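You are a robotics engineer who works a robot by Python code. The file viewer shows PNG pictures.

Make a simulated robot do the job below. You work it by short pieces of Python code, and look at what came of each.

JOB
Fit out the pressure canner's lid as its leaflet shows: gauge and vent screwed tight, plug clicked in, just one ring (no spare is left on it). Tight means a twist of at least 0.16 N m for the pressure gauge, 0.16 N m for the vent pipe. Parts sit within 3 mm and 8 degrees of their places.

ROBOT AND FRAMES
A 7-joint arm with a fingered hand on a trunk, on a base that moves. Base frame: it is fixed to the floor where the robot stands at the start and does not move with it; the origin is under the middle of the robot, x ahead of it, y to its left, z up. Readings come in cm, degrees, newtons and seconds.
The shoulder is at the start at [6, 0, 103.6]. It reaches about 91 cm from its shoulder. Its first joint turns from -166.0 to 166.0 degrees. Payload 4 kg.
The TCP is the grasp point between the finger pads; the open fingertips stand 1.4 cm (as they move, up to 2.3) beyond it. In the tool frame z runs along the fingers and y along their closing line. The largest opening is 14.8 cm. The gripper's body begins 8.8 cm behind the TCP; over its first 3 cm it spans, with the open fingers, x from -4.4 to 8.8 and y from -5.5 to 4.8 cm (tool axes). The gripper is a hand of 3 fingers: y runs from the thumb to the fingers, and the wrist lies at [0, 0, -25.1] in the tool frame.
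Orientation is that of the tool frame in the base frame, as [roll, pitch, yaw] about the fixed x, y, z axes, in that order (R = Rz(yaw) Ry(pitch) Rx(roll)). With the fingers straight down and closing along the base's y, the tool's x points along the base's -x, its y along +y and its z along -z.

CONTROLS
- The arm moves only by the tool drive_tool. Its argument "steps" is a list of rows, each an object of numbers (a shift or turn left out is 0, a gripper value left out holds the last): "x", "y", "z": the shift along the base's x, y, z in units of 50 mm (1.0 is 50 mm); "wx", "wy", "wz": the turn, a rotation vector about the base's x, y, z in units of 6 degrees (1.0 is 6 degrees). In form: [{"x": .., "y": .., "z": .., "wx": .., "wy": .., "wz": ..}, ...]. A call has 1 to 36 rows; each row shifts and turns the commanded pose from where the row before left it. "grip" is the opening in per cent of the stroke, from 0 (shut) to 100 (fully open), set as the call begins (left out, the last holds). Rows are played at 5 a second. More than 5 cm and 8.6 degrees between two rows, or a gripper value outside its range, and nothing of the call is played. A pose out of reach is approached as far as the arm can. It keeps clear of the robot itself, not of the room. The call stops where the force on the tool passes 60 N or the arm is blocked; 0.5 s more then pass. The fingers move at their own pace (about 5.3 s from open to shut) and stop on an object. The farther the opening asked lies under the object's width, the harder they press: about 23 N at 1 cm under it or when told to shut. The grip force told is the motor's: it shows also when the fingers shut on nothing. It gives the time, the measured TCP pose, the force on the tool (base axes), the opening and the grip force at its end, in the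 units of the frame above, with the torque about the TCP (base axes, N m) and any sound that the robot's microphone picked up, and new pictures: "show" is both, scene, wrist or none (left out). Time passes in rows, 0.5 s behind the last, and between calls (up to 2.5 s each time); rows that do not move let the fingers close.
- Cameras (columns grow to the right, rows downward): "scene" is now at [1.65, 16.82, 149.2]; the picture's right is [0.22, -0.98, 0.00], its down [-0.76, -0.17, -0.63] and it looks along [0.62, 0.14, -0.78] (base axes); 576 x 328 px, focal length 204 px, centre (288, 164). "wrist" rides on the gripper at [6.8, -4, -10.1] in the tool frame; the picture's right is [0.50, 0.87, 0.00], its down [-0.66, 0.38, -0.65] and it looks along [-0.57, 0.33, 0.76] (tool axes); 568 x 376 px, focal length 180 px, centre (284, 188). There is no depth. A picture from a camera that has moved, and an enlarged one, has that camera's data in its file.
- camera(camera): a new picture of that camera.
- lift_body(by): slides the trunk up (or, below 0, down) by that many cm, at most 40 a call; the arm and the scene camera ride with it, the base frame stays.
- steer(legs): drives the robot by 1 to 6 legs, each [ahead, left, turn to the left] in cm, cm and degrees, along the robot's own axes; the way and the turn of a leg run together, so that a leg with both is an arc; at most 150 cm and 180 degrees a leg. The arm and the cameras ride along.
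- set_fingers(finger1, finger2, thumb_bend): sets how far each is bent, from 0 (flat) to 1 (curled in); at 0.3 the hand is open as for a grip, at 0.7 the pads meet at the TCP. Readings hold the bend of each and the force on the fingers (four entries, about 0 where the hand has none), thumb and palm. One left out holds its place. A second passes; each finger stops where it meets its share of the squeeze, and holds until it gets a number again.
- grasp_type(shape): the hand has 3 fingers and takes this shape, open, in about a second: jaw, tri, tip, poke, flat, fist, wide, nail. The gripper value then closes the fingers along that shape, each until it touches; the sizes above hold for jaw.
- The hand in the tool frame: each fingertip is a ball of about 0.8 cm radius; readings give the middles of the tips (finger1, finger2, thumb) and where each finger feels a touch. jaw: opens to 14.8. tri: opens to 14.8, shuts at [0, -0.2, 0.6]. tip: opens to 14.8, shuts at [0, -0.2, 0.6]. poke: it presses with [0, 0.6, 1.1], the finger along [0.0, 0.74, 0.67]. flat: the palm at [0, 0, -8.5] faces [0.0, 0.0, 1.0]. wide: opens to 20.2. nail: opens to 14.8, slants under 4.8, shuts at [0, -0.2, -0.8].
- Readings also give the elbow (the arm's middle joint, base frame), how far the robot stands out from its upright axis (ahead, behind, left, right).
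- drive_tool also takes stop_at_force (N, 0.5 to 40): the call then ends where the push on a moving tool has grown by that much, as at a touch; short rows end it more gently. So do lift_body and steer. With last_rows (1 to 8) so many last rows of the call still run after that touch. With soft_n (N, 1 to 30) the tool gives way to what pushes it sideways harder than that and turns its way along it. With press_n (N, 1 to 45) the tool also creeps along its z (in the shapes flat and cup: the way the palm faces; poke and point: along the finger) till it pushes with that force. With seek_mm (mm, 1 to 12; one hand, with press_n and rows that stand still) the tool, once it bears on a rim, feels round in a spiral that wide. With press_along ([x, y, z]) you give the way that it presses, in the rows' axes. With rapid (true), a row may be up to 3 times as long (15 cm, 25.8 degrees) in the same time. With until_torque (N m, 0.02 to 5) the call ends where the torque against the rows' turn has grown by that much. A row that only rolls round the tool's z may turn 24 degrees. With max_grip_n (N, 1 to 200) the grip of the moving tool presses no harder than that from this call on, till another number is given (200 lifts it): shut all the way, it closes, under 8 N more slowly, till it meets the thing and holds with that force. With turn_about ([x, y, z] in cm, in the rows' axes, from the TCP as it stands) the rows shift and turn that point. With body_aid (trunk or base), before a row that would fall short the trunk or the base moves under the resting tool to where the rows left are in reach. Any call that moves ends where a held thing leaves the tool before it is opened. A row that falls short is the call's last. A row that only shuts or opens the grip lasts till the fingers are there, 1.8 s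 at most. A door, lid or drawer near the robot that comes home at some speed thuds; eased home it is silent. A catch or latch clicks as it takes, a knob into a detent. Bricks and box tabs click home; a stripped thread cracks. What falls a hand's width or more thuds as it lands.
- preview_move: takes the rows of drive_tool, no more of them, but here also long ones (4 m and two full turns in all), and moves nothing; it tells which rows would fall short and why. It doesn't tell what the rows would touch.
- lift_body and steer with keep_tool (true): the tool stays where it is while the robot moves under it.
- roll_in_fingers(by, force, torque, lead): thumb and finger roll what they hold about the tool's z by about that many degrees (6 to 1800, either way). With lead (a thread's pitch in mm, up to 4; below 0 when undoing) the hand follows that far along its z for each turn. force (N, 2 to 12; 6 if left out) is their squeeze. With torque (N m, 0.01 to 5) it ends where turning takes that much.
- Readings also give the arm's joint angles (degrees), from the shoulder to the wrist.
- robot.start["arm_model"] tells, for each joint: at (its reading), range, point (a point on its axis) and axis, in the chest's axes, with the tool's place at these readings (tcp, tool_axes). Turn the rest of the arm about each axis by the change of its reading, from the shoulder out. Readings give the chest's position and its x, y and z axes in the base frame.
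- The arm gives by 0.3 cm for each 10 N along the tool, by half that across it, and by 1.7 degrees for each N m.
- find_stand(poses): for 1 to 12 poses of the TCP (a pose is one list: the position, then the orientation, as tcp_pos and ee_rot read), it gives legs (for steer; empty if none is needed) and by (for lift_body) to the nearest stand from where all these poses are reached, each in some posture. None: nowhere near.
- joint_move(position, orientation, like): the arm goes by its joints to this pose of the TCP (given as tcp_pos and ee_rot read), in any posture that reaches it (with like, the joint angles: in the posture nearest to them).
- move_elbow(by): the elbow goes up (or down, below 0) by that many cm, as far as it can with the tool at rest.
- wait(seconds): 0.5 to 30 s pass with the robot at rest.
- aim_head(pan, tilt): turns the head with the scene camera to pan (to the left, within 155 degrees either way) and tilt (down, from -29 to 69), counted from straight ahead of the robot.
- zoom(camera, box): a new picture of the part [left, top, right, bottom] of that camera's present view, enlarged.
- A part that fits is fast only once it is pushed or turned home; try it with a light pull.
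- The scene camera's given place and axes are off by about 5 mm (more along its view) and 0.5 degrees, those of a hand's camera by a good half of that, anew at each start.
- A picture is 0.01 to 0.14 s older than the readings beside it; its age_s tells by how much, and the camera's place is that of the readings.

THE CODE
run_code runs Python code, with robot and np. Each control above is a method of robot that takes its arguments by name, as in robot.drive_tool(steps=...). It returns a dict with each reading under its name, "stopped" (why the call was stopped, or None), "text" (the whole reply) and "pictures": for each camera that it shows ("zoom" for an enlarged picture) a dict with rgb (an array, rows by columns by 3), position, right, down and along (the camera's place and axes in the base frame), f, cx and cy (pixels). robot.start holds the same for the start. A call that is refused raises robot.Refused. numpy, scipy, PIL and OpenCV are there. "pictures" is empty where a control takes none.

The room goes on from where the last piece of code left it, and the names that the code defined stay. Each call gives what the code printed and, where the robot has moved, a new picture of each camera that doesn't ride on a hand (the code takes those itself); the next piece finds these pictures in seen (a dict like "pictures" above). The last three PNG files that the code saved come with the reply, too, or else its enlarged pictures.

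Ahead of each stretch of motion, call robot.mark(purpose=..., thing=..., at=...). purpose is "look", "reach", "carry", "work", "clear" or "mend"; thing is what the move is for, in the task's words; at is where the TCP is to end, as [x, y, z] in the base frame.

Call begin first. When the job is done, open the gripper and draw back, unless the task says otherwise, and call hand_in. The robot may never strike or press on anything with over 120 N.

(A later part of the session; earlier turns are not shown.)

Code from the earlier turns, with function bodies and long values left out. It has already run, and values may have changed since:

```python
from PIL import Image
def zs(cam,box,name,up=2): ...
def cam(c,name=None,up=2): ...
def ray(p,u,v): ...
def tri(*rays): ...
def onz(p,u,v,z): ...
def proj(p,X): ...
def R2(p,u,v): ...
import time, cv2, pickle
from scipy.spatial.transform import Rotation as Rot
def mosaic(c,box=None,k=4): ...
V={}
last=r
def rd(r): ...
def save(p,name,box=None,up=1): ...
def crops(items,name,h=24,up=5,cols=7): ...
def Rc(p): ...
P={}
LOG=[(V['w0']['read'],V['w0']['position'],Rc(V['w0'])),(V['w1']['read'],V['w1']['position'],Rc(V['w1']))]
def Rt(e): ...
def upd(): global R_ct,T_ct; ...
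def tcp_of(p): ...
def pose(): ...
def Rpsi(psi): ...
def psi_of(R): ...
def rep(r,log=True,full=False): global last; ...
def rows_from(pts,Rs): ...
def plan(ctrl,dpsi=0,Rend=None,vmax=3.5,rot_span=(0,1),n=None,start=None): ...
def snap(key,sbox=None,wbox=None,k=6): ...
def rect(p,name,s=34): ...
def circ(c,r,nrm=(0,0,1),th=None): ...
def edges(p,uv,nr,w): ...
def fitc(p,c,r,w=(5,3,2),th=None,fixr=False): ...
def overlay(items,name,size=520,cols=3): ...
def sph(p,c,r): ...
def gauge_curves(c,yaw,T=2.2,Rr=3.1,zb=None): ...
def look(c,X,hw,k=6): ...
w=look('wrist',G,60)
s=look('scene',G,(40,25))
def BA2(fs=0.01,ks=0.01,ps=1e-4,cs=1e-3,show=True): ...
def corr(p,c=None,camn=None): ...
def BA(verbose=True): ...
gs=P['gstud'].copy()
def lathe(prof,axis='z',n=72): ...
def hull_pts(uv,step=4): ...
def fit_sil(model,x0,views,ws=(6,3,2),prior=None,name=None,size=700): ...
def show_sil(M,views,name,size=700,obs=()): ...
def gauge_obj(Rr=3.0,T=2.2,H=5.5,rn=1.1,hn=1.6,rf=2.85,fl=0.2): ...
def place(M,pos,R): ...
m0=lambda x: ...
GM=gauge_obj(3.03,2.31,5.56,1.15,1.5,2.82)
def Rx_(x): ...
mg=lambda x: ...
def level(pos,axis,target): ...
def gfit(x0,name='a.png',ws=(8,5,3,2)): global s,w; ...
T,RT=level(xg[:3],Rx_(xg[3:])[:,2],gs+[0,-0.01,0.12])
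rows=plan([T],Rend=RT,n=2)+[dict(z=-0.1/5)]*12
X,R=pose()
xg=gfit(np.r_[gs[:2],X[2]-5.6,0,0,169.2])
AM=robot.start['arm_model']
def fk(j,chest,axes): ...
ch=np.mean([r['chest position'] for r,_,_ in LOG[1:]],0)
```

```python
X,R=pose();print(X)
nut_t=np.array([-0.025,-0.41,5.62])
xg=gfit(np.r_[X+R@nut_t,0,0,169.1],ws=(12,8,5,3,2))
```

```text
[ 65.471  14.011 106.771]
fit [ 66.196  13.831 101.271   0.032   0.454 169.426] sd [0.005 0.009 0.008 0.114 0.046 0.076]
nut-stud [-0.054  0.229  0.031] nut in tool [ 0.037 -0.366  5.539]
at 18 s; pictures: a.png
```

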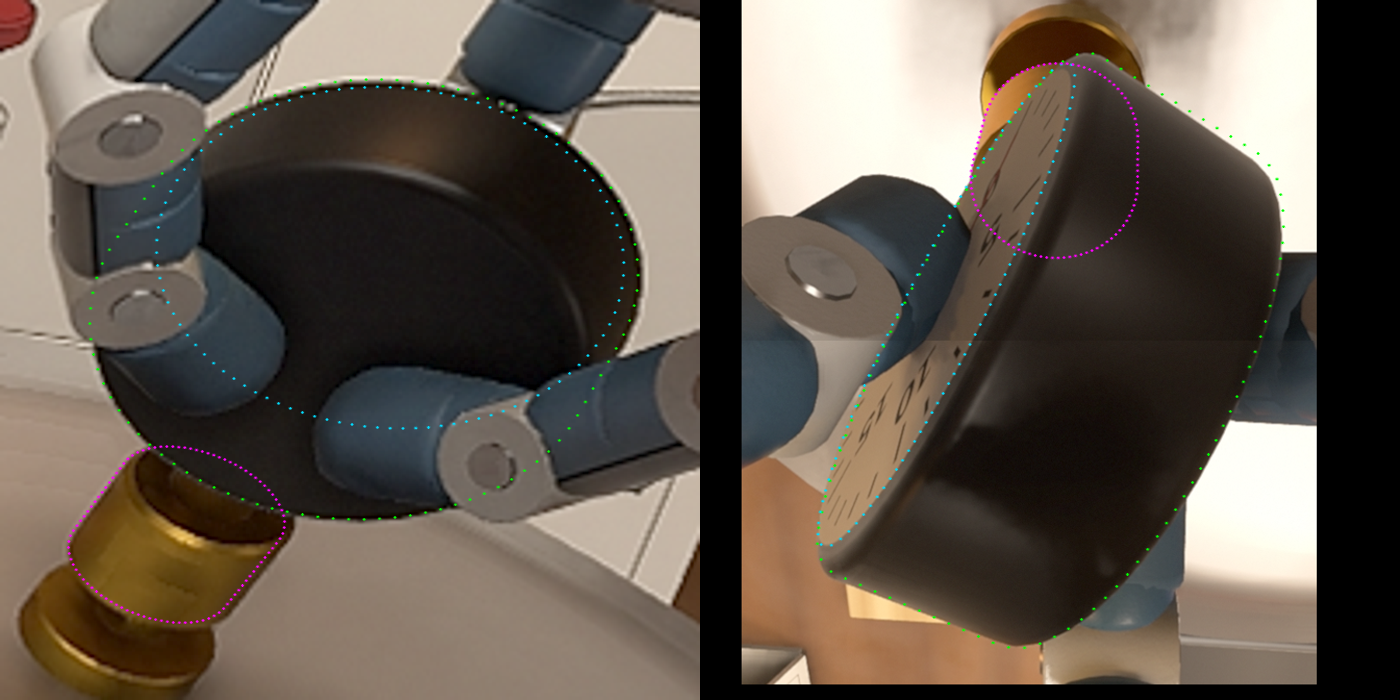

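```python
def show_sil(M,views,name,size=700,obs=()):
    tiles=[]
    for vi,(p,pcs) in enumerate(views):
        q=corr(p);H=[hull_pts(proj(q,M[pc]))[0] for pc in pcs];A=np.vstack(H);m=(A.min(0)+A.max(0))/2;h=int(max(A.max(0)-A.min(0))*0.58+6)
        x0,y0=int(m[0])-h,int(m[1])-h;up=size/(2*h)
        t=np.array(Image.fromarray(p['rgb']).crop((x0,y0,x0+2*h,y0+2*h)).resize((size,size),Image.BICUBIC));t=(255*(t/255.)**0.8).astype(np.uint8)
        dot=lambda u,v,col,r=12:cv2.circle(t,(int(((u-x0)*up-.5)*16),int(((v-y0)*up-.5)*16)),r,col,-1,cv2.LINE_AA,4)
        for uv,col in zip(H,[(0,255,0),(0,220,255),(255,0,255),(0,0,255)]*5):
            for u,v in uv: dot(u,v,col)
        tiles.append(t)
    cols=min(3,len(tiles)) if len(tiles)!=4 else 2
    while len(tiles)%cols: tiles.append(np.zeros_like(tiles[0]))
    Image.fromarray(np.vstack([np.hstack(tiles[i:i+cols]) for i in range(0,len(tiles),cols)])).save(name)
def pose():
    Xc,R=tcp_of(robot.camera(camera='wrist')['pictures']['wrist'])
    Xf=fk(last['joint angles'],ch,last['chest axes'])
    R=Rot.from_matrix([R,Rt(last['ee_rot'])]).mean().as_matrix()
    return 0.45*Xf+0.25*Xc+0.3*np.array(last['tcp_pos']),R
def rep(r,log=True,full=False):
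    global last; last=r
    skip=('shape','elbow','robot x','stands out','chest','head pan','trunk travel')
    print(' | '.join(l for l in r['text'].split('\n') if full or not l.startswith(skip)))
    if abs(r['chest position'][2]-ch[2])>0.3 or np.abs(np.array(r['chest position'])-ch).max()>0.3: print('CHEST MOVED',r['chest position']); ch[:]=r['chest position']
    X,R=pose();print('  -> tcp',X.round(2),'psi %.2f'%psi_of(R),'zaxis',R[:,2].round(4))
BOSS=lathe([(1.3,-0.6),(1.3,-0.04),(1.26,0)])
def mg2(x):
    M=mg(x);M['boss']=BOSS+P['gdisc'];M.update({k+'_w':v+x[6:9] for k,v in M.items()});return M
def gfit(x0,name='a.png',ws=(10,6,3,2),d0=None):
    global w,s
    w=look('wrist',x0[:3]+[0,0,4],(46,62));s=look('scene',x0[:3]+[0,0,3.5],(45,26))
    X,R=pose();d0=tcp_of(w)[0]-X
    x=fit_sil(mg2,np.r_[x0[:6],d0],[(s,dict(disc=None,nut=(15,215),boss=None)),(w,dict(disc_w=None,face_w=None,nut_w=(190,270),boss_w=(190,350)))],ws=ws,name=name,size=700,prior=[9]*6+[.1]*3)
    print('nut-stud',x[:3]-gs,'nut in tool',R.T@(x[:3]-X));return x
X,R=pose();print(X)
xg=gfit(np.r_[X+R@nut_t,0,0,169.1])
```

```text
[ 65.485  13.85  106.821]
fit [ 66.2    13.707 101.208  -0.318   0.511 169.434  -0.004   0.117   0.073] sd [0.006 0.008 0.012 0.11  0.042 0.064 0.005 0.008 0.021]
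nut-stud [-0.051  0.105 -0.032] nut in tool [ 0.004 -0.338  5.65 ]
at 18 s; pictures: a.png
```

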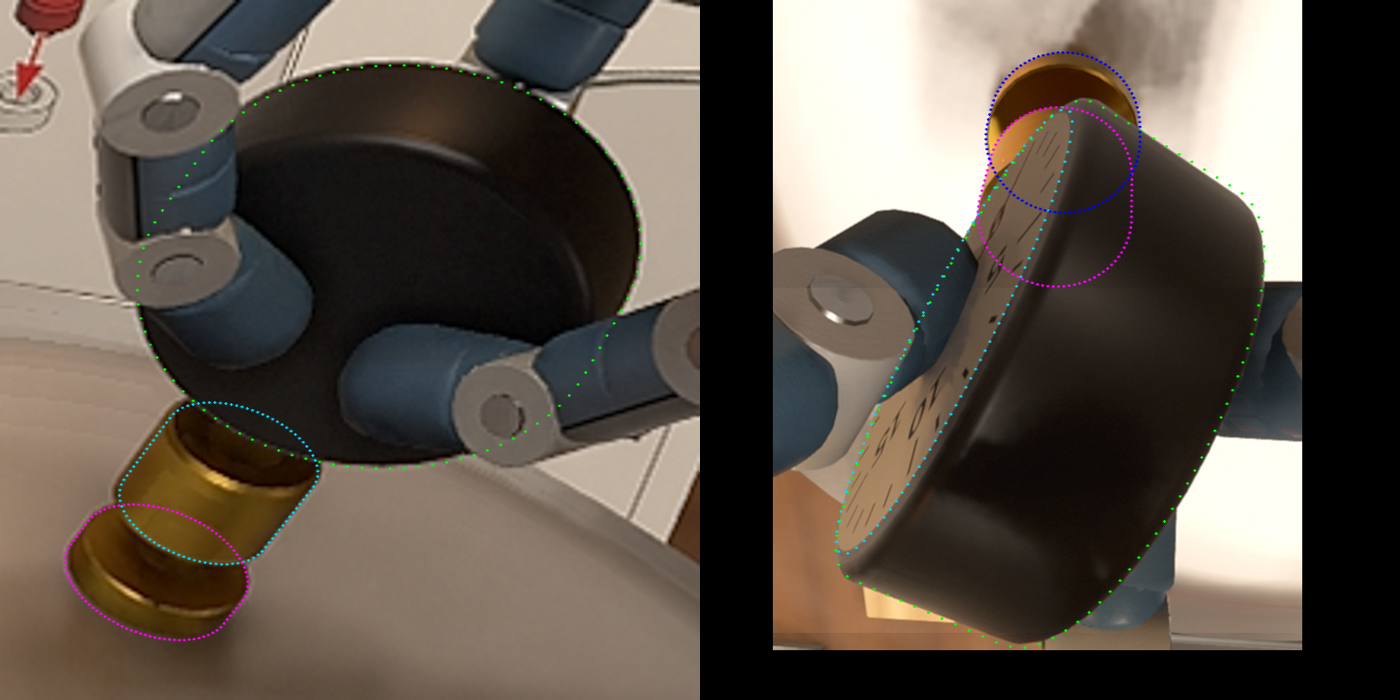

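```python
robot.mark(purpose='work',thing='pressure gauge',at=(X+[0.05,-0.12,-0.4]).round(1).tolist())
rows=[dict(x=0.025/5,y=-0.06/5,z=0.02/5)]*2+[dict(z=-0.08/5)]*10
rep(robot.drive_tool(steps=rows,stop_at_force=2.5))
X,R=pose()
xg=gfit(np.r_[X+R@nut_t,0,0,169.3])
```

```text
time: 21.1 | tcp_pos: [65.52, 13.7, 106.21] | ee_rot: [-176.2, 0.0, -100.2] | contact_force: [-1.6, -0.8, -1.2] | moment: [0.0, 0.05, -0.02] | width: 2.91 | grasp_force: 9.0 | bend: [0.67, 0.67, 0.61] | finger forces: [6.7, 4.8, 0.0, 0.0, 10.5, 0.0] | fingertips: [[1.12, 1.13, 0.32], [-1.17, 1.12, 0.36], [0.0, -2.35, 0.56]] | touch: [[1.08, 0.5, 0.41], [-1.29, 0.5, 0.34], [0.0, -1.82, 0.53]] | joint angles: [40.0, 25.8, 29.5, 75.6, -13.8, 78.0, -161.4] | joints allow a turn about the tool's z of: [360.0, -10.0] | stopped in row 10: the force on the tool changed by as much as was asked; the commanded pose now lies on the row's line, as far along as the tool got
  -> tcp [ 65.58  13.71 106.29] psi 79.78 zaxis [ 0.066 -0.013 -0.998]
fit [ 66.303  13.55  100.716   0.017   0.271 169.513  -0.008   0.101   0.078] sd [0.007 0.008 0.011 0.095 0.044 0.067 0.005 0.007 0.017]
nut-stud [ 0.052 -0.052 -0.524] nut in tool [ 0.022 -0.361  5.607]
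at 21 s; pictures: scene, a.png
```

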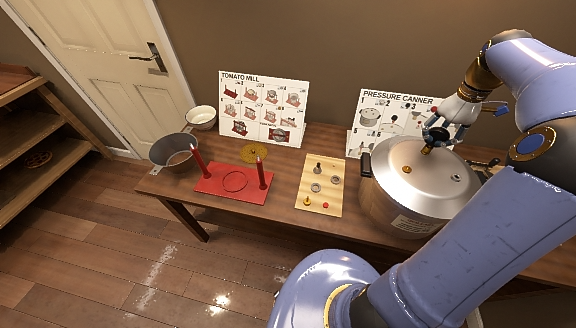

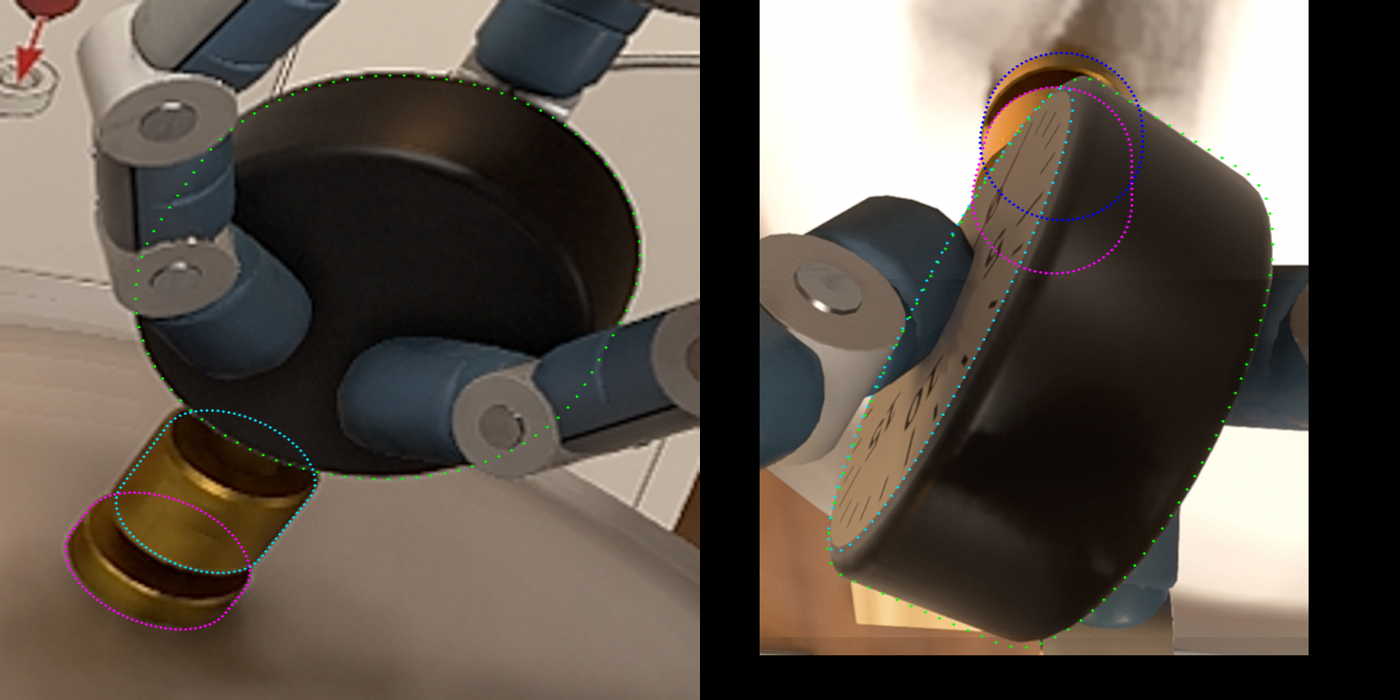

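```python
rep(robot.drive_tool(steps=[dict(x=-0.05/5,y=0.02/5)]+[{}]*4,press_n=3,press_along=[0,0,-1]))
X,R=pose()
xg=gfit(np.r_[X+R@nut_t,0,0,169.3])
```

```text
time: 22.2 | tcp_pos: [65.51, 13.73, 106.16] | ee_rot: [-175.9, -0.1, -100.3] | contact_force: [-1.5, -2.5, 2.5] | mean force: [-1.35, -1.96, 2.74] | moment: [-0.01, 0.0, -0.03] | width: 2.89 | grasp_force: 9.5 | bend: [0.67, 0.67, 0.61] | finger forces: [6.8, 5.0, 0.0, 0.0, 11.0, 0.1] | fingertips: [[1.12, 1.13, 0.32], [-1.17, 1.12, 0.36], [0.0, -2.35, 0.56]] | touch: [[1.13, 0.5, 0.53], [-1.15, 0.53, 0.33], [-0.07, -1.89, 0.58]] | joint angles: [39.9, 25.8, 29.4, 75.8, -13.9, 77.8, -161.2] | joints allow a turn about the tool's z of: [360.0, -10.0]
  -> tcp [ 65.57  13.68 106.24] psi 79.69 zaxis [ 0.069 -0.015 -0.998]
fit [ 66.306  13.556 100.712   0.13    0.289 169.482  -0.06   -0.073   0.192] sd [0.007 0.008 0.011 0.096 0.044 0.067 0.006 0.007 0.017]
nut-stud [ 0.055 -0.046 -0.529] nut in tool [-0.025 -0.356  5.565]
at 22 s; pictures: scene, a.png
```

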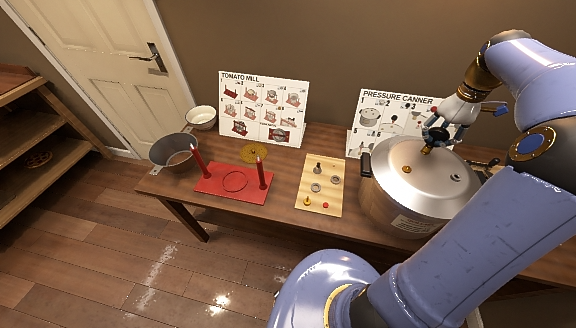

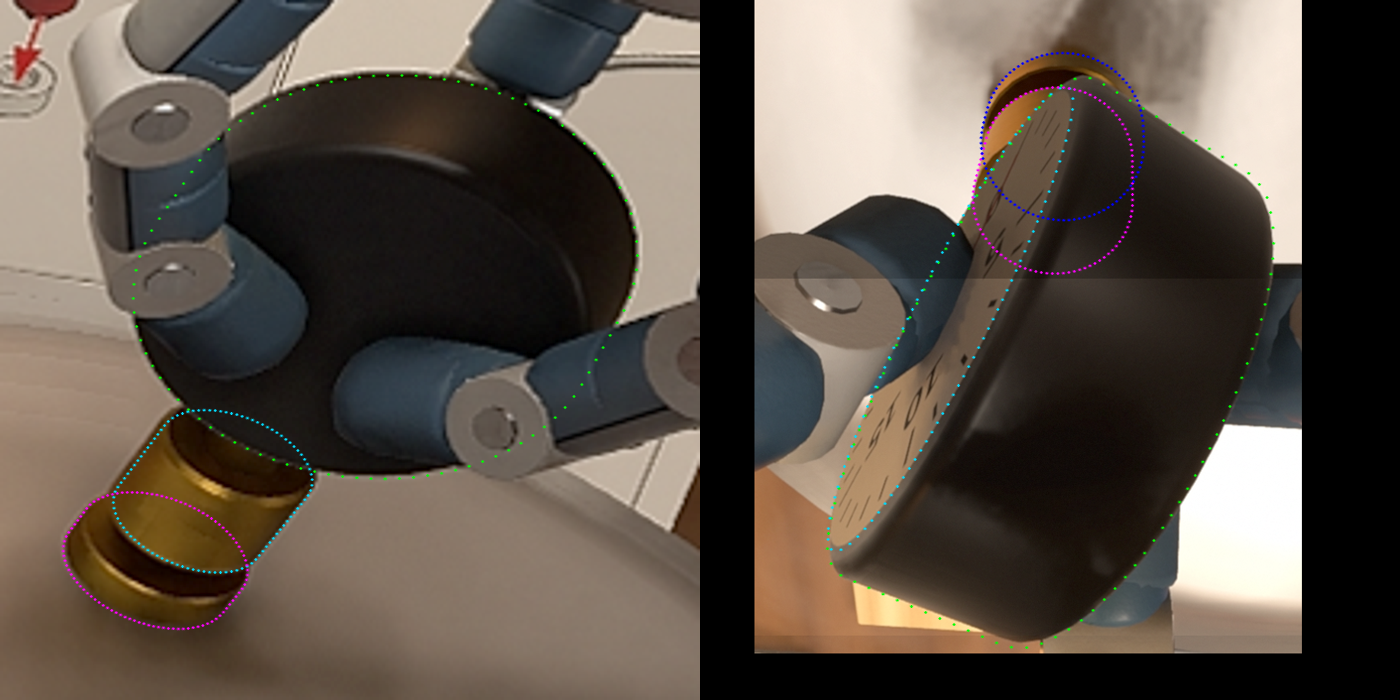

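```python
GA=np.array([66.29,13.57])
ta=[float(GA[0]-X[0]),float(GA[1]-X[1]),0]
robot.mark(purpose='work',thing='pressure gauge',at=[65.6,13.6,106.0])
rows=[dict(x=-0.02/5,y=-0.03/5,wz=-0.7)]+[dict(wz=-1.4)]*19
r=robot.drive_tool(steps=rows,press_n=3,press_along=[0,0,-1],turn_about=ta,until_torque=0.2);rep(r)
X,R=pose()
xg=gfit(np.r_[GA,100.6,0,0,psi_of(R)+90])
```

```text
time: 26.6 | tcp_pos: [67.13, 13.61, 106.23] | ee_rot: [-175.7, 0.3, 96.2] | contact_force: [1.8, -2.4, 1.4] | moment: [0.0, 0.02, 0.03] | width: 2.87 | grasp_force: 9.4 | bend: [0.68, 0.67, 0.61] | finger forces: [5.8, 6.7, 0.1, 0.0, 11.4, 0.0] | fingertips: [[1.01, 0.98, 0.24], [-1.18, 0.99, 0.34], [0.06, -2.48, 0.66]] | touch: [[1.01, 0.38, 0.36], [-1.18, 0.54, 0.5], [-0.05, -1.92, 0.59]] | joint angles: [19.0, 34.0, -1.7, 59.3, 0.0, 90.9, -7.4] | joints allow a turn about the tool's z of: [200.0, -180.0]
  -> tcp [ 67.08  13.68 106.19] psi -83.76 zaxis [-0.074 -0.014 -0.997]
fit [ 66.173  13.618 100.683  -0.004  -0.18    7.248   0.022   0.049   0.005] sd [0.007 0.014 0.014 0.157 0.042 0.057 0.006 0.007 0.018]
nut-stud [-0.077  0.016 -0.557] nut in tool [ 0.064 -0.492  5.557]
at 27 s; pictures: scene, a.png
```

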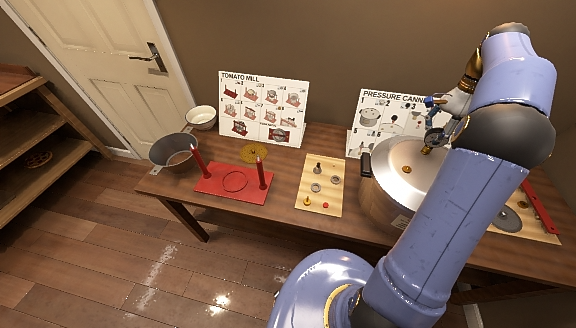

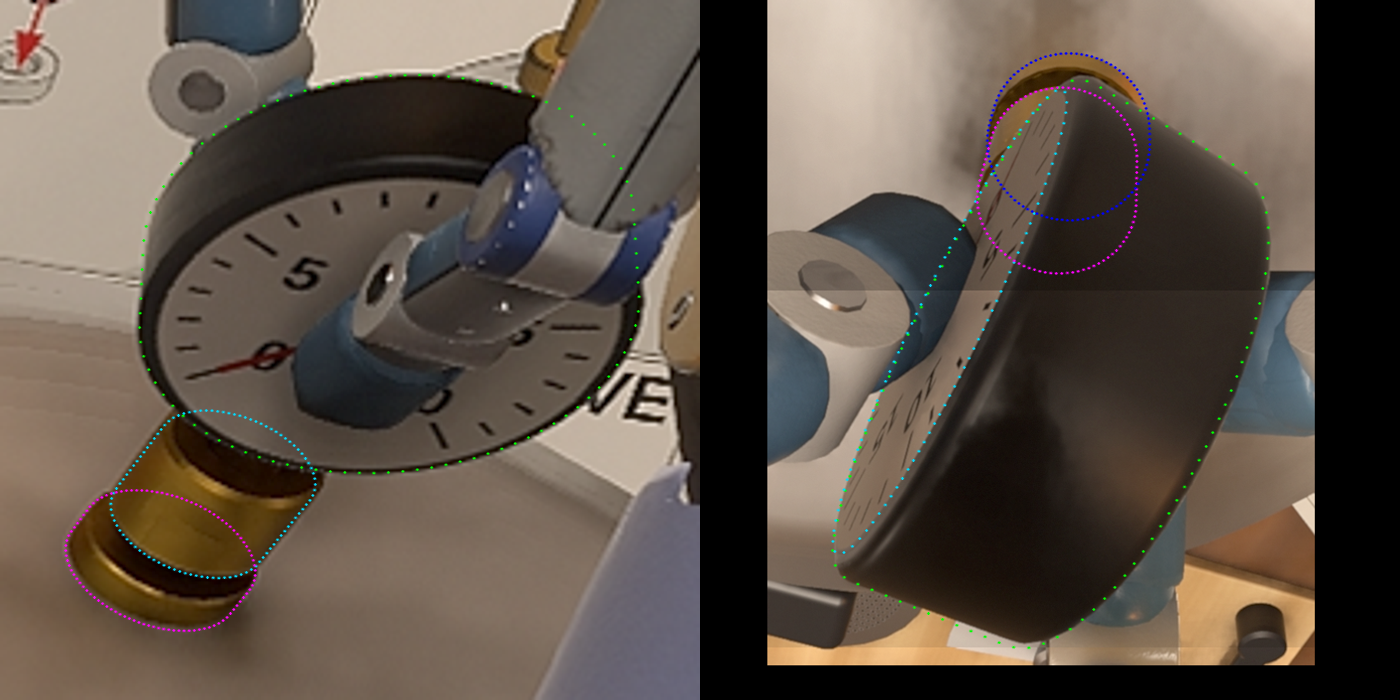

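```python
GA=np.array([66.25,13.59])
ta=[float(GA[0]-X[0]),float(GA[1]-X[1]),0]
rows=[dict(x=0.02/5,y=-0.05/5,wz=-0.8)]+[dict(wz=-1.4)]*21+[dict(wz=-0.8)]
r=robot.drive_tool(steps=rows,press_n=3,press_along=[0,0,-1],turn_about=ta,until_torque=0.2);rep(r)
X,R=pose()
xg=gfit(np.r_[GA,100.6,0,0,psi_of(R)+90])
```

```text
time: 31.8 | tcp_pos: [65.34, 13.66, 106.14] | ee_rot: [-175.7, -0.1, -90.1] | contact_force: [0.9, -1.7, 1.2] | moment: [-0.01, -0.01, 0.06] | width: 2.73 | grasp_force: 9.2 | bend: [0.68, 0.67, 0.61] | finger forces: [4.7, 6.3, 0.0, 0.0, 12.5, 0.0] | fingertips: [[1.08, 0.86, 0.39], [-1.2, 0.9, 0.31], [0.0, -2.59, 0.73]] | touch: [[1.06, 0.23, 0.4], [-1.16, 0.38, 0.54], [0.0, -2.13, 0.62]] | joint angles: [-4.5, 26.6, -37.3, 76.9, 16.8, 77.5, 167.2] | joints allow a turn about the tool's z of: [30.0, -360.0]
  -> tcp [ 65.44  13.58 106.14] psi 89.89 zaxis [ 0.074 -0.002 -0.997]
fit [ 66.388  13.561 100.722   0.227  -0.651 180.739   0.083   0.085  -0.14 ] sd [0.008 0.014 0.022 0.16  0.061 0.078 0.005 0.009 0.024]
nut-stud [ 0.138 -0.042 -0.518] nut in tool [ 0.007 -0.547  5.479]
at 32 s; pictures: scene, a.png
```

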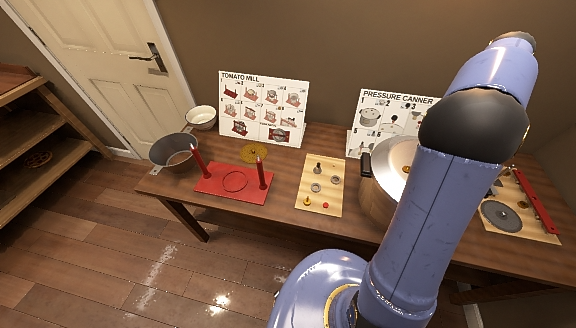

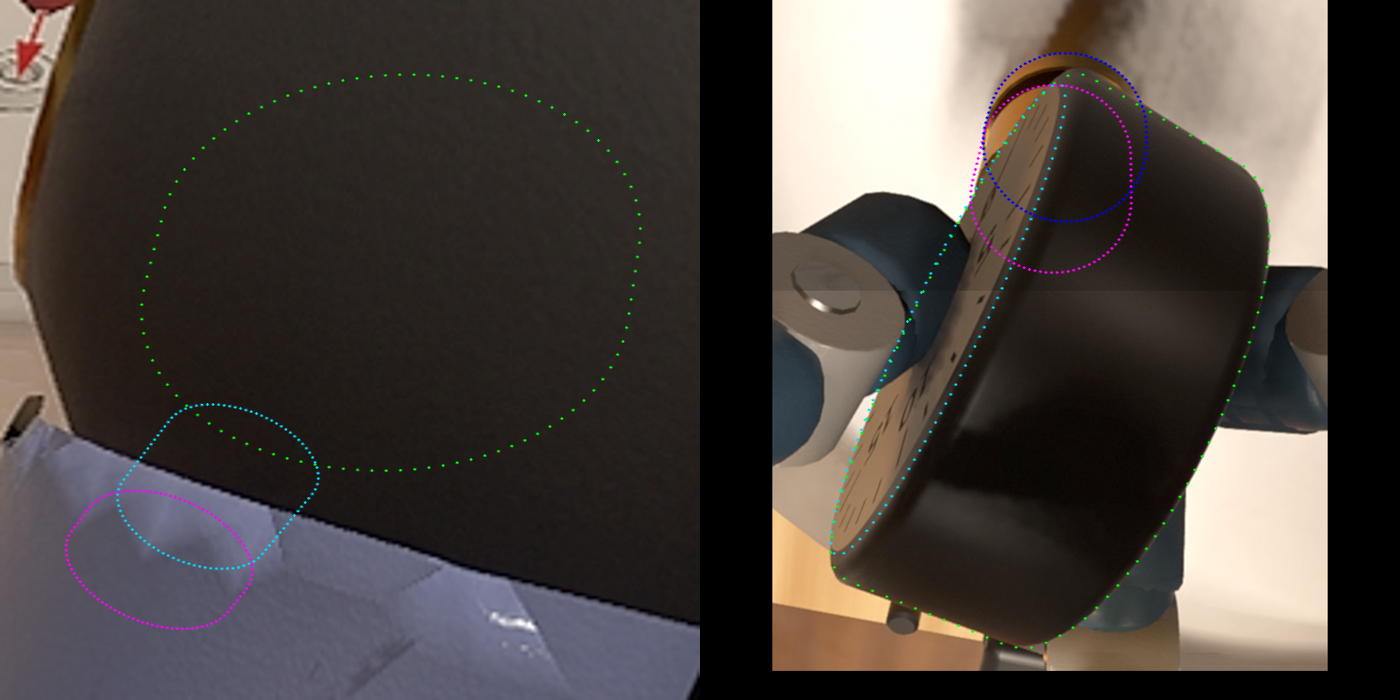

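```python
def roll_rows(deg,mx=23.9,dz=0,ramp=True,axis=None):
    """turn about the tool's own z; deg>0 = anticlockwise seen from above"""
    a=np.array([0,0,1.]) if axis is None else axis
    n=int(np.ceil(abs(deg)/mx+(1 if ramp else 0)));f=np.ones(n)
    if ramp and n>2: f[0]=f[-1]=0.5
    f/=f.sum()
    return [dict(wx=float(a[0]*deg*g/6),wy=float(a[1]*deg*g/6),wz=float(a[2]*deg*g/6),**({'z':float(dz*g/5)} if dz else {})) for g in f]
T=np.r_[GA,106.65]
rows=[{}]+plan([T],Rend=Rpsi(90),n=3)+roll_rows(359)
try: print(robot.preview_move(steps=rows)['text'])
except robot.Refused as e: print('refused',e)
```

```text
every row is in reach
fingertips at the last pose, as now bent (base frame): [[65.3, 12.4, 106.2], [65.4, 14.7, 106.3], [68.8, 13.5, 105.9]]
at 32 s; pictures: scene
```

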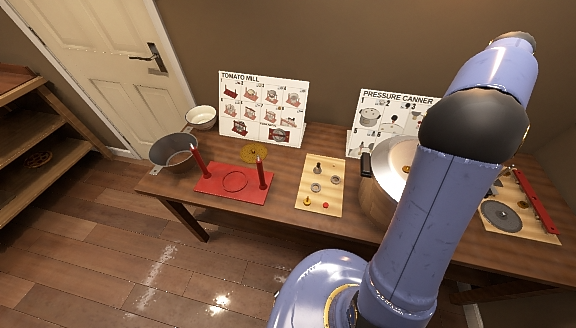

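```python
robot.mark(purpose='work',thing='pressure gauge',at=T.round(1).tolist())
r=robot.drive_tool(steps=rows[:4],grip=54);rep(r)
assert min(np.hypot(t[0],t[1]) for t in r['fingertips'])>4.4
r=robot.drive_tool(steps=roll_rows(359),until_torque=0.3);rep(r)
X,R=pose()
xg=gfit(np.r_[GA,100.57,0,0,180.5])
```

```text
time: 34.1 | tcp_pos: [66.25, 13.55, 106.62] | ee_rot: [179.8, 0.0, -89.9] | contact_force: [0.7, 0.6, -0.1] | moment: [0.02, -0.01, -0.01] | width: 7.97 | grasp_force: 0.1 | bend: [0.49, 0.49, 0.48] | finger forces: [0.1, 0.0, 0.0, 0.0, 0.1, 0.0] | fingertips: [[4.13, 2.32, 0.56], [-4.08, 2.39, 0.61], [0.02, -4.86, 0.57]] | joint angles: [-1.1, 31.9, -36.3, 67.8, 18.3, 86.1, 167.0] | joints allow a turn about the tool's z of: [10.0, -360.0]
  -> tcp [ 66.19  13.6  106.6 ] psi 90.08 zaxis [-0.005  0.002 -1.   ]
time: 38.0 | tcp_pos: [66.29, 13.59, 106.45] | ee_rot: [179.9, 0.2, -90.5] | contact_force: [0.0, -0.2, -0.6] | moment: [-0.03, -0.02, -0.03] | width: 7.97 | grasp_force: 0.1 | bend: [0.49, 0.49, 0.48] | finger forces: [0.0, 0.0, 0.1, 0.1, 0.0, 0.0] | fingertips: [[4.13, 2.32, 0.56], [-4.08, 2.39, 0.61], [0.02, -4.86, 0.57]] | joint angles: [38.2, 30.7, 29.3, 67.6, -14.2, 85.3, -171.5] | joints allow a turn about the tool's z of: [360.0, 0.0]
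  -> tcp [ 66.25  13.68 106.52] psi 89.47 zaxis [-0.003  0.003 -1.   ]
fit [ 66.379  13.621 100.614   0.117  -0.675 180.612  -0.132   0.056  -0.142] sd [0.011 0.021 0.01  0.232 0.088 0.088 0.005 0.006 0.014]
nut-stud [ 0.129  0.019 -0.626] nut in tool [ 0.075 -0.151  5.905]
at 38 s; pictures: scene, a.png
```

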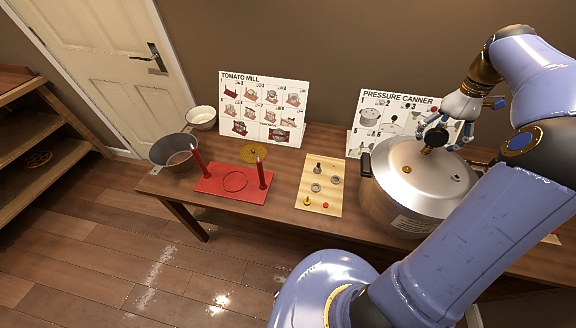

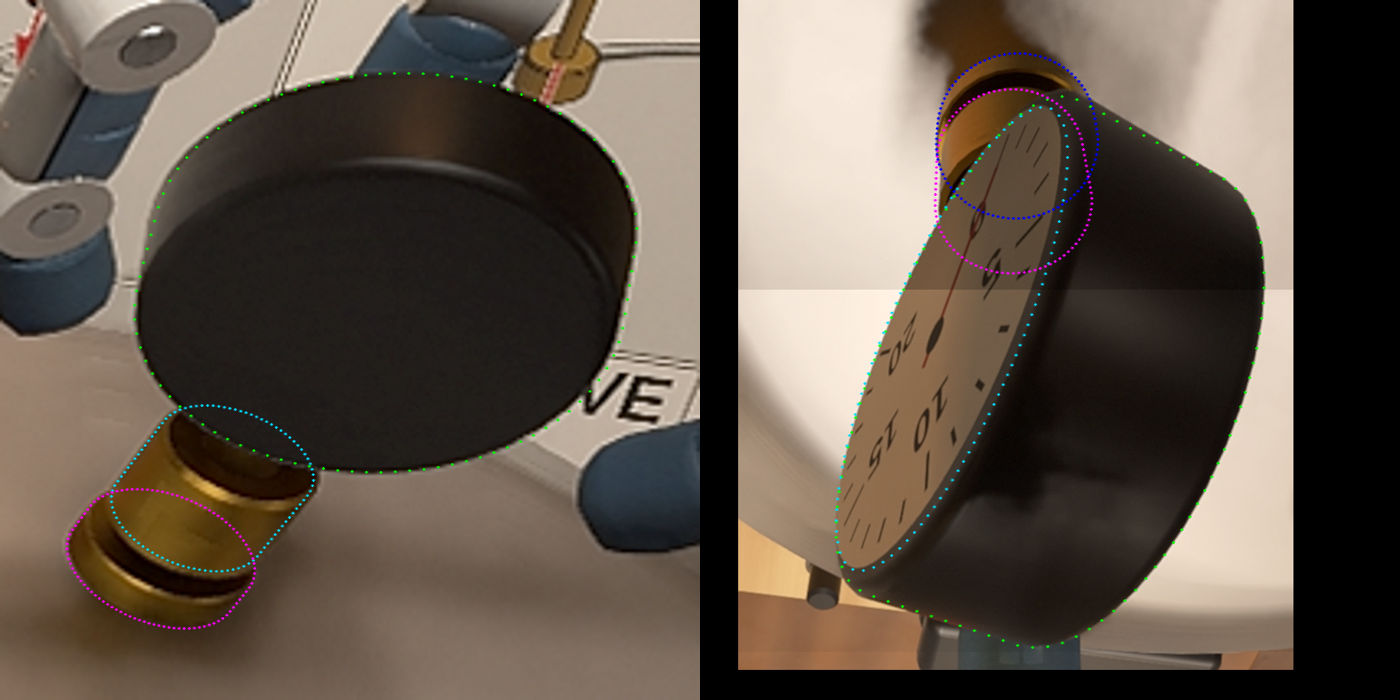

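```python
def gap(yaw,z0,name='a.png'):
    global s
    s=look('scene',np.r_[GA,103.5],(45,26))
    def m(x):
        M=place(GM,[gs[0]+x[2]*0.25,gs[1]+x[2],x[0]],Rt([0,0,x[1]]));M['boss']=BOSS+P['gdisc']+[x[4]*.25,x[4],x[3]];return M
    x=fit_sil(m,[z0,yaw,0,0,0],[(s,dict(disc=None,nut=(15,215),boss=(0,230)))],ws=(8,4,3),name=name,size=900)
    print('gap %.3f yaw %.1f'%(x[0]-P['gdisc'][2]-x[3],x[1]));return x
x=gap(180.5,100.65)
u,v=proj(corr(s),P['gdisc']);save(s,'b.png',box=(int(u-50),int(v-60),int(u+60),int(v+40)),up=8)
s_a=s
```

```text
fit [100.639 180.186   0.049   0.051   0.007] sd [0.012 0.85  0.011 0.017 0.012]
gap 0.460 yaw 180.2
at 38 s; pictures: a.png, b.png
```

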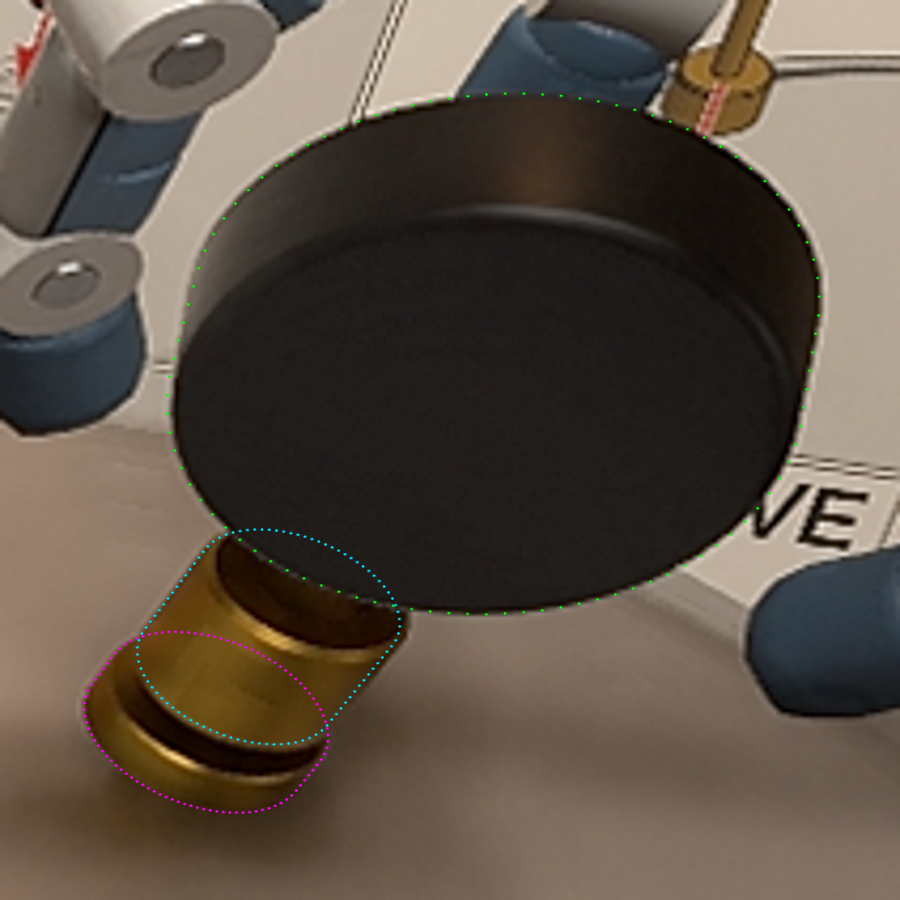

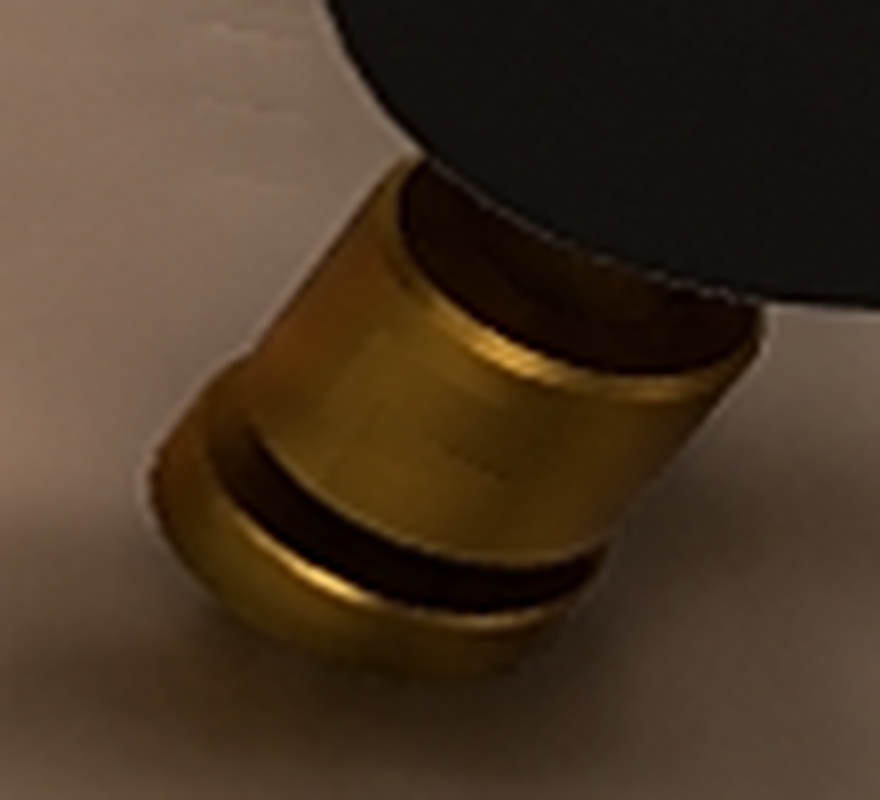

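```python
r=robot.drive_tool(steps=[dict(y=-0.06/5)]+[{}]*11,grip=0,max_grip_n=8);rep(r)
w=cam('wrist','a.png')
```

```text
time: 42.5 | tcp_pos: [66.09, 13.64, 106.58] | ee_rot: [179.7, 0.2, -90.6] | contact_force: [-2.6, 0.6, -0.5] | mean force: [-2.71, 0.21, 0.1] | moment: [-0.02, 0.01, 0.05] | width: 3.54 | grasp_force: 7.8 | bend: [0.6, 0.59, 0.63] | finger forces: [5.4, 5.9, 0.0, 0.0, 8.0, 0.0] | fingertips: [[2.24, 1.55, 0.52], [-2.37, 1.62, 0.52], [0.03, -2.05, 0.46]] | touch: [[2.14, 0.95, 0.5], [-2.4, 1.02, 0.52], [0.0, -1.36, 0.44]] | joint angles: [38.4, 30.5, 29.2, 68.1, -14.1, 85.1, -171.3] | joints allow a turn about the tool's z of: [360.0, 0.0]
  -> tcp [ 66.11  13.64 106.5 ] psi 89.30 zaxis [-0.006  0.003 -1.   ]
at 43 s; pictures: scene, a.png
```

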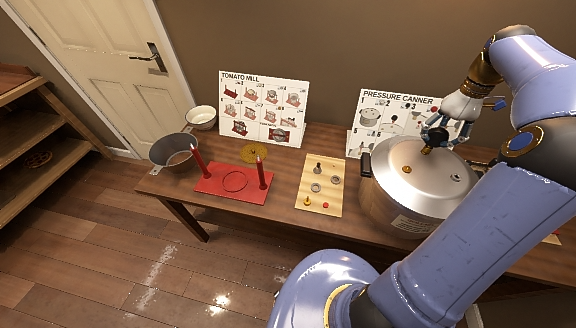

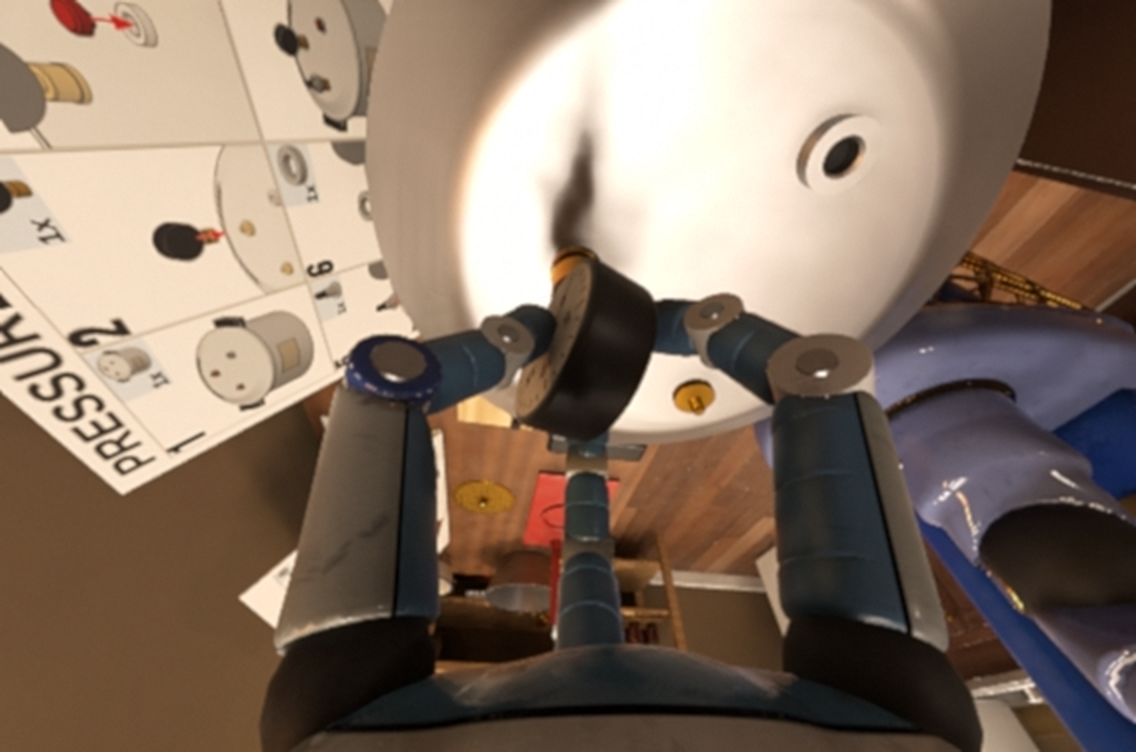

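```python
V['w5']=mosaic('wrist',[320,50,450,215],6);V['w5']['read']=rd(last)
r=robot.drive_tool(steps=roll_rows(-362,mx=18,dz=-0.15),until_torque=0.2);rep(r)
w=cam('wrist','a.png')
```

```text
time: 47.3 | tcp_pos: [66.06, 13.56, 106.32] | ee_rot: [179.9, 0.1, -92.6] | contact_force: [-5.9, 0.6, -0.1] | moment: [-0.01, 0.03, 0.05] | width: 3.43 | grasp_force: 8.1 | bend: [0.6, 0.59, 0.63] | finger forces: [6.2, 6.6, 0.0, 0.1, 7.9, 0.0] | fingertips: [[2.24, 1.55, 0.52], [-2.37, 1.62, 0.52], [0.04, -1.95, 0.46]] | touch: [[2.21, 0.96, 0.52], [-2.43, 1.12, 0.54], [-0.03, -1.37, 0.5]] | joint angles: [-2.4, 32.3, -38.6, 68.4, 19.7, 85.8, 168.6] | joints allow a turn about the tool's z of: [10.0, -360.0]
  -> tcp [ 66.11  13.58 106.33] psi 87.48 zaxis [-0.003  0.002 -1.   ]
at 47 s; pictures: scene, a.png
```

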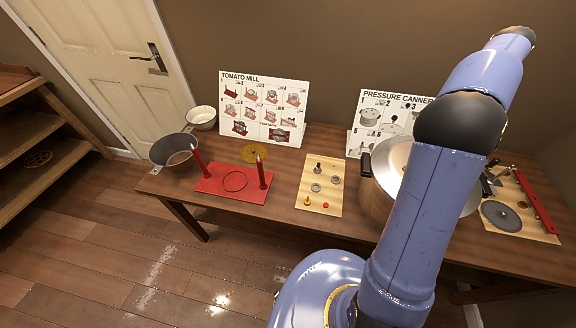

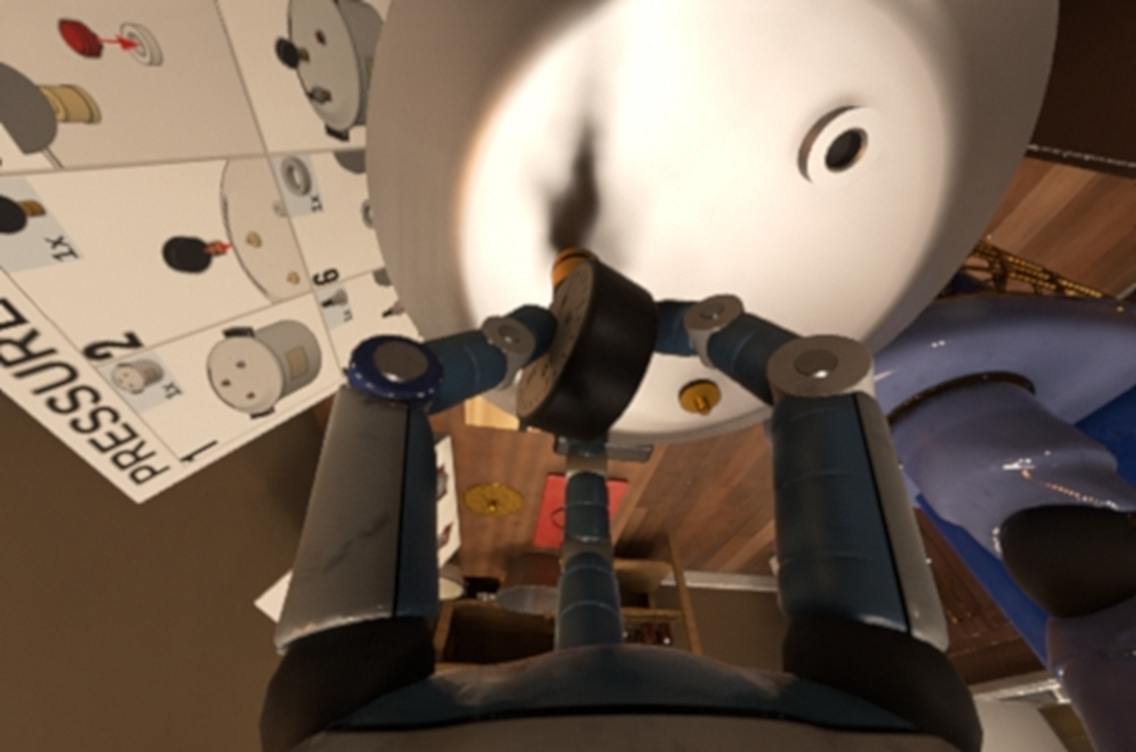

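```python
def windback(deg,grip=54,rmin=4.3):
    r=robot.drive_tool(steps=[{}],grip=grip)
    if min(np.hypot(t[0],t[1]) for t in r['fingertips'])<rmin: rep(r);raise Exception('not open')
    r=robot.drive_tool(steps=roll_rows(deg),until_torque=0.3);rep(r)
windback(360)
x=gap(177.5,100.5)
```

```text
time: 54.0 | tcp_pos: [66.25, 13.48, 106.39] | ee_rot: [179.9, -0.1, -92.7] | contact_force: [-1.0, 0.0, 0.2] | moment: [0.02, 0.02, 0.0] | width: 8.05 | grasp_force: 0.0 | bend: [0.48, 0.48, 0.48] | finger forces: [0.0, 0.0, 0.1, 0.0, 0.0, 0.0] | fingertips: [[4.21, 2.38, 0.58], [-4.21, 2.4, 0.59], [0.1, -4.82, 0.59]] | joint angles: [37.5, 30.1, 27.5, 68.5, -13.4, 84.6, -170.0] | joints allow a turn about the tool's z of: [360.0, -10.0]
  -> tcp [ 66.15  13.51 106.4 ] psi 87.31 zaxis [-0.002 -0.    -1.   ]
fit [100.497 177.682   0.026   0.06   -0.007] sd [0.011 0.93  0.012 0.017 0.012]
gap 0.310 yaw 177.7
at 54 s; pictures: scene, a.png
```

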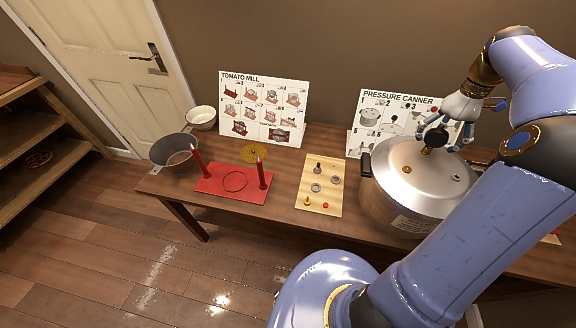

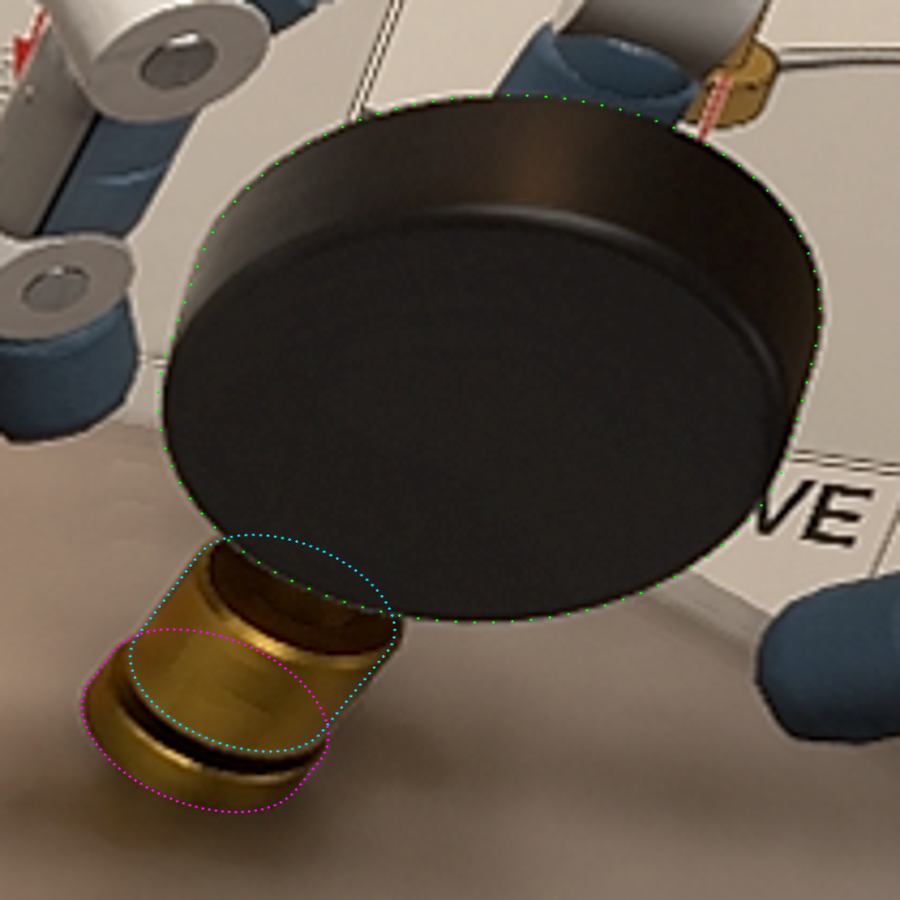

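```python
r=robot.drive_tool(steps=[dict(x=0.04/5,y=0.04/5)]+[{}]*8,grip=0,max_grip_n=8);rep(r)
assert min(r['finger forces'][0],r['finger forces'][1],r['finger forces'][4])>2
r=robot.drive_tool(steps=roll_rows(-360,mx=18,dz=-0.15),until_torque=0.2);rep(r)
assert r['stopped'] is None
windback(360)
x=gap(177.5,100.35)
```

```text
time: 57.9 | tcp_pos: [66.16, 13.5, 106.34] | ee_rot: [179.9, 0.0, -93.0] | contact_force: [-2.7, 0.8, 0.4] | mean force: [-2.1, 0.12, -0.02] | moment: [0.01, 0.02, 0.04] | width: 3.43 | grasp_force: 8.0 | bend: [0.6, 0.59, 0.63] | finger forces: [5.9, 6.0, 0.0, 0.0, 8.9, 0.0] | fingertips: [[2.19, 1.47, 0.55], [-2.34, 1.61, 0.53], [0.01, -2.0, 0.63]] | touch: [[2.18, 0.87, 0.48], [-2.33, 0.98, 0.51], [-0.02, -1.36, 0.58]] | joint angles: [37.5, 30.0, 27.5, 68.6, -13.4, 84.5, -169.7] | joints allow a turn about the tool's z of: [360.0, -10.0]
  -> tcp [ 66.13  13.49 106.36] psi 87.04 zaxis [-0.002 -0.001 -1.   ]
time: 62.5 | tcp_pos: [66.19, 13.51, 106.22] | ee_rot: [179.8, 0.1, -92.9] | contact_force: [-6.1, -1.9, 2.6] | moment: [0.01, 0.01, 0.05] | width: 3.35 | grasp_force: 7.8 | bend: [0.6, 0.59, 0.63] | finger forces: [7.1, 7.1, 0.0, 0.0, 8.5, 0.0] | fingertips: [[2.19, 1.47, 0.55], [-2.34, 1.61, 0.53], [-0.02, -2.02, 0.65]] | touch: [[2.23, 0.88, 0.48], [-2.36, 1.15, 0.52], [0.07, -1.4, 0.55]] | joint angles: [-2.9, 32.6, -39.8, 68.6, 20.4, 85.6, 168.5] | joints allow a turn about the tool's z of: [10.0, -360.0]
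  -> tcp [ 66.2   13.49 106.23] psi 87.02 zaxis [-0.002  0.003 -1.   ]
time: 68.7 | tcp_pos: [66.41, 13.64, 106.02] | ee_rot: [179.9, 0.1, -92.6] | contact_force: [-1.1, 0.0, -0.3] | moment: [0.01, 0.0, 0.03] | width: 8.08 | grasp_force: 0.0 | bend: [0.48, 0.48, 0.49] | finger forces: [0.1, 0.1, 0.0, 0.0, 0.0, 0.1] | fingertips: [[4.26, 2.48, 0.54], [-4.14, 2.49, 0.59], [-0.04, -4.76, 0.58]] | joint angles: [37.0, 30.4, 26.9, 68.4, -13.3, 84.3, -170.0] | joints allow a turn about the tool's z of: [360.0, -10.0]
  -> tcp [ 66.32  13.61 106.07] psi 87.43 zaxis [-0.002  0.001 -1.   ]
fit [100.349 178.038   0.028   0.06   -0.004] sd [0.011 0.94  0.011 0.017 0.012]
gap 0.162 yaw 178.0
at 69 s; pictures: scene, a.png
```

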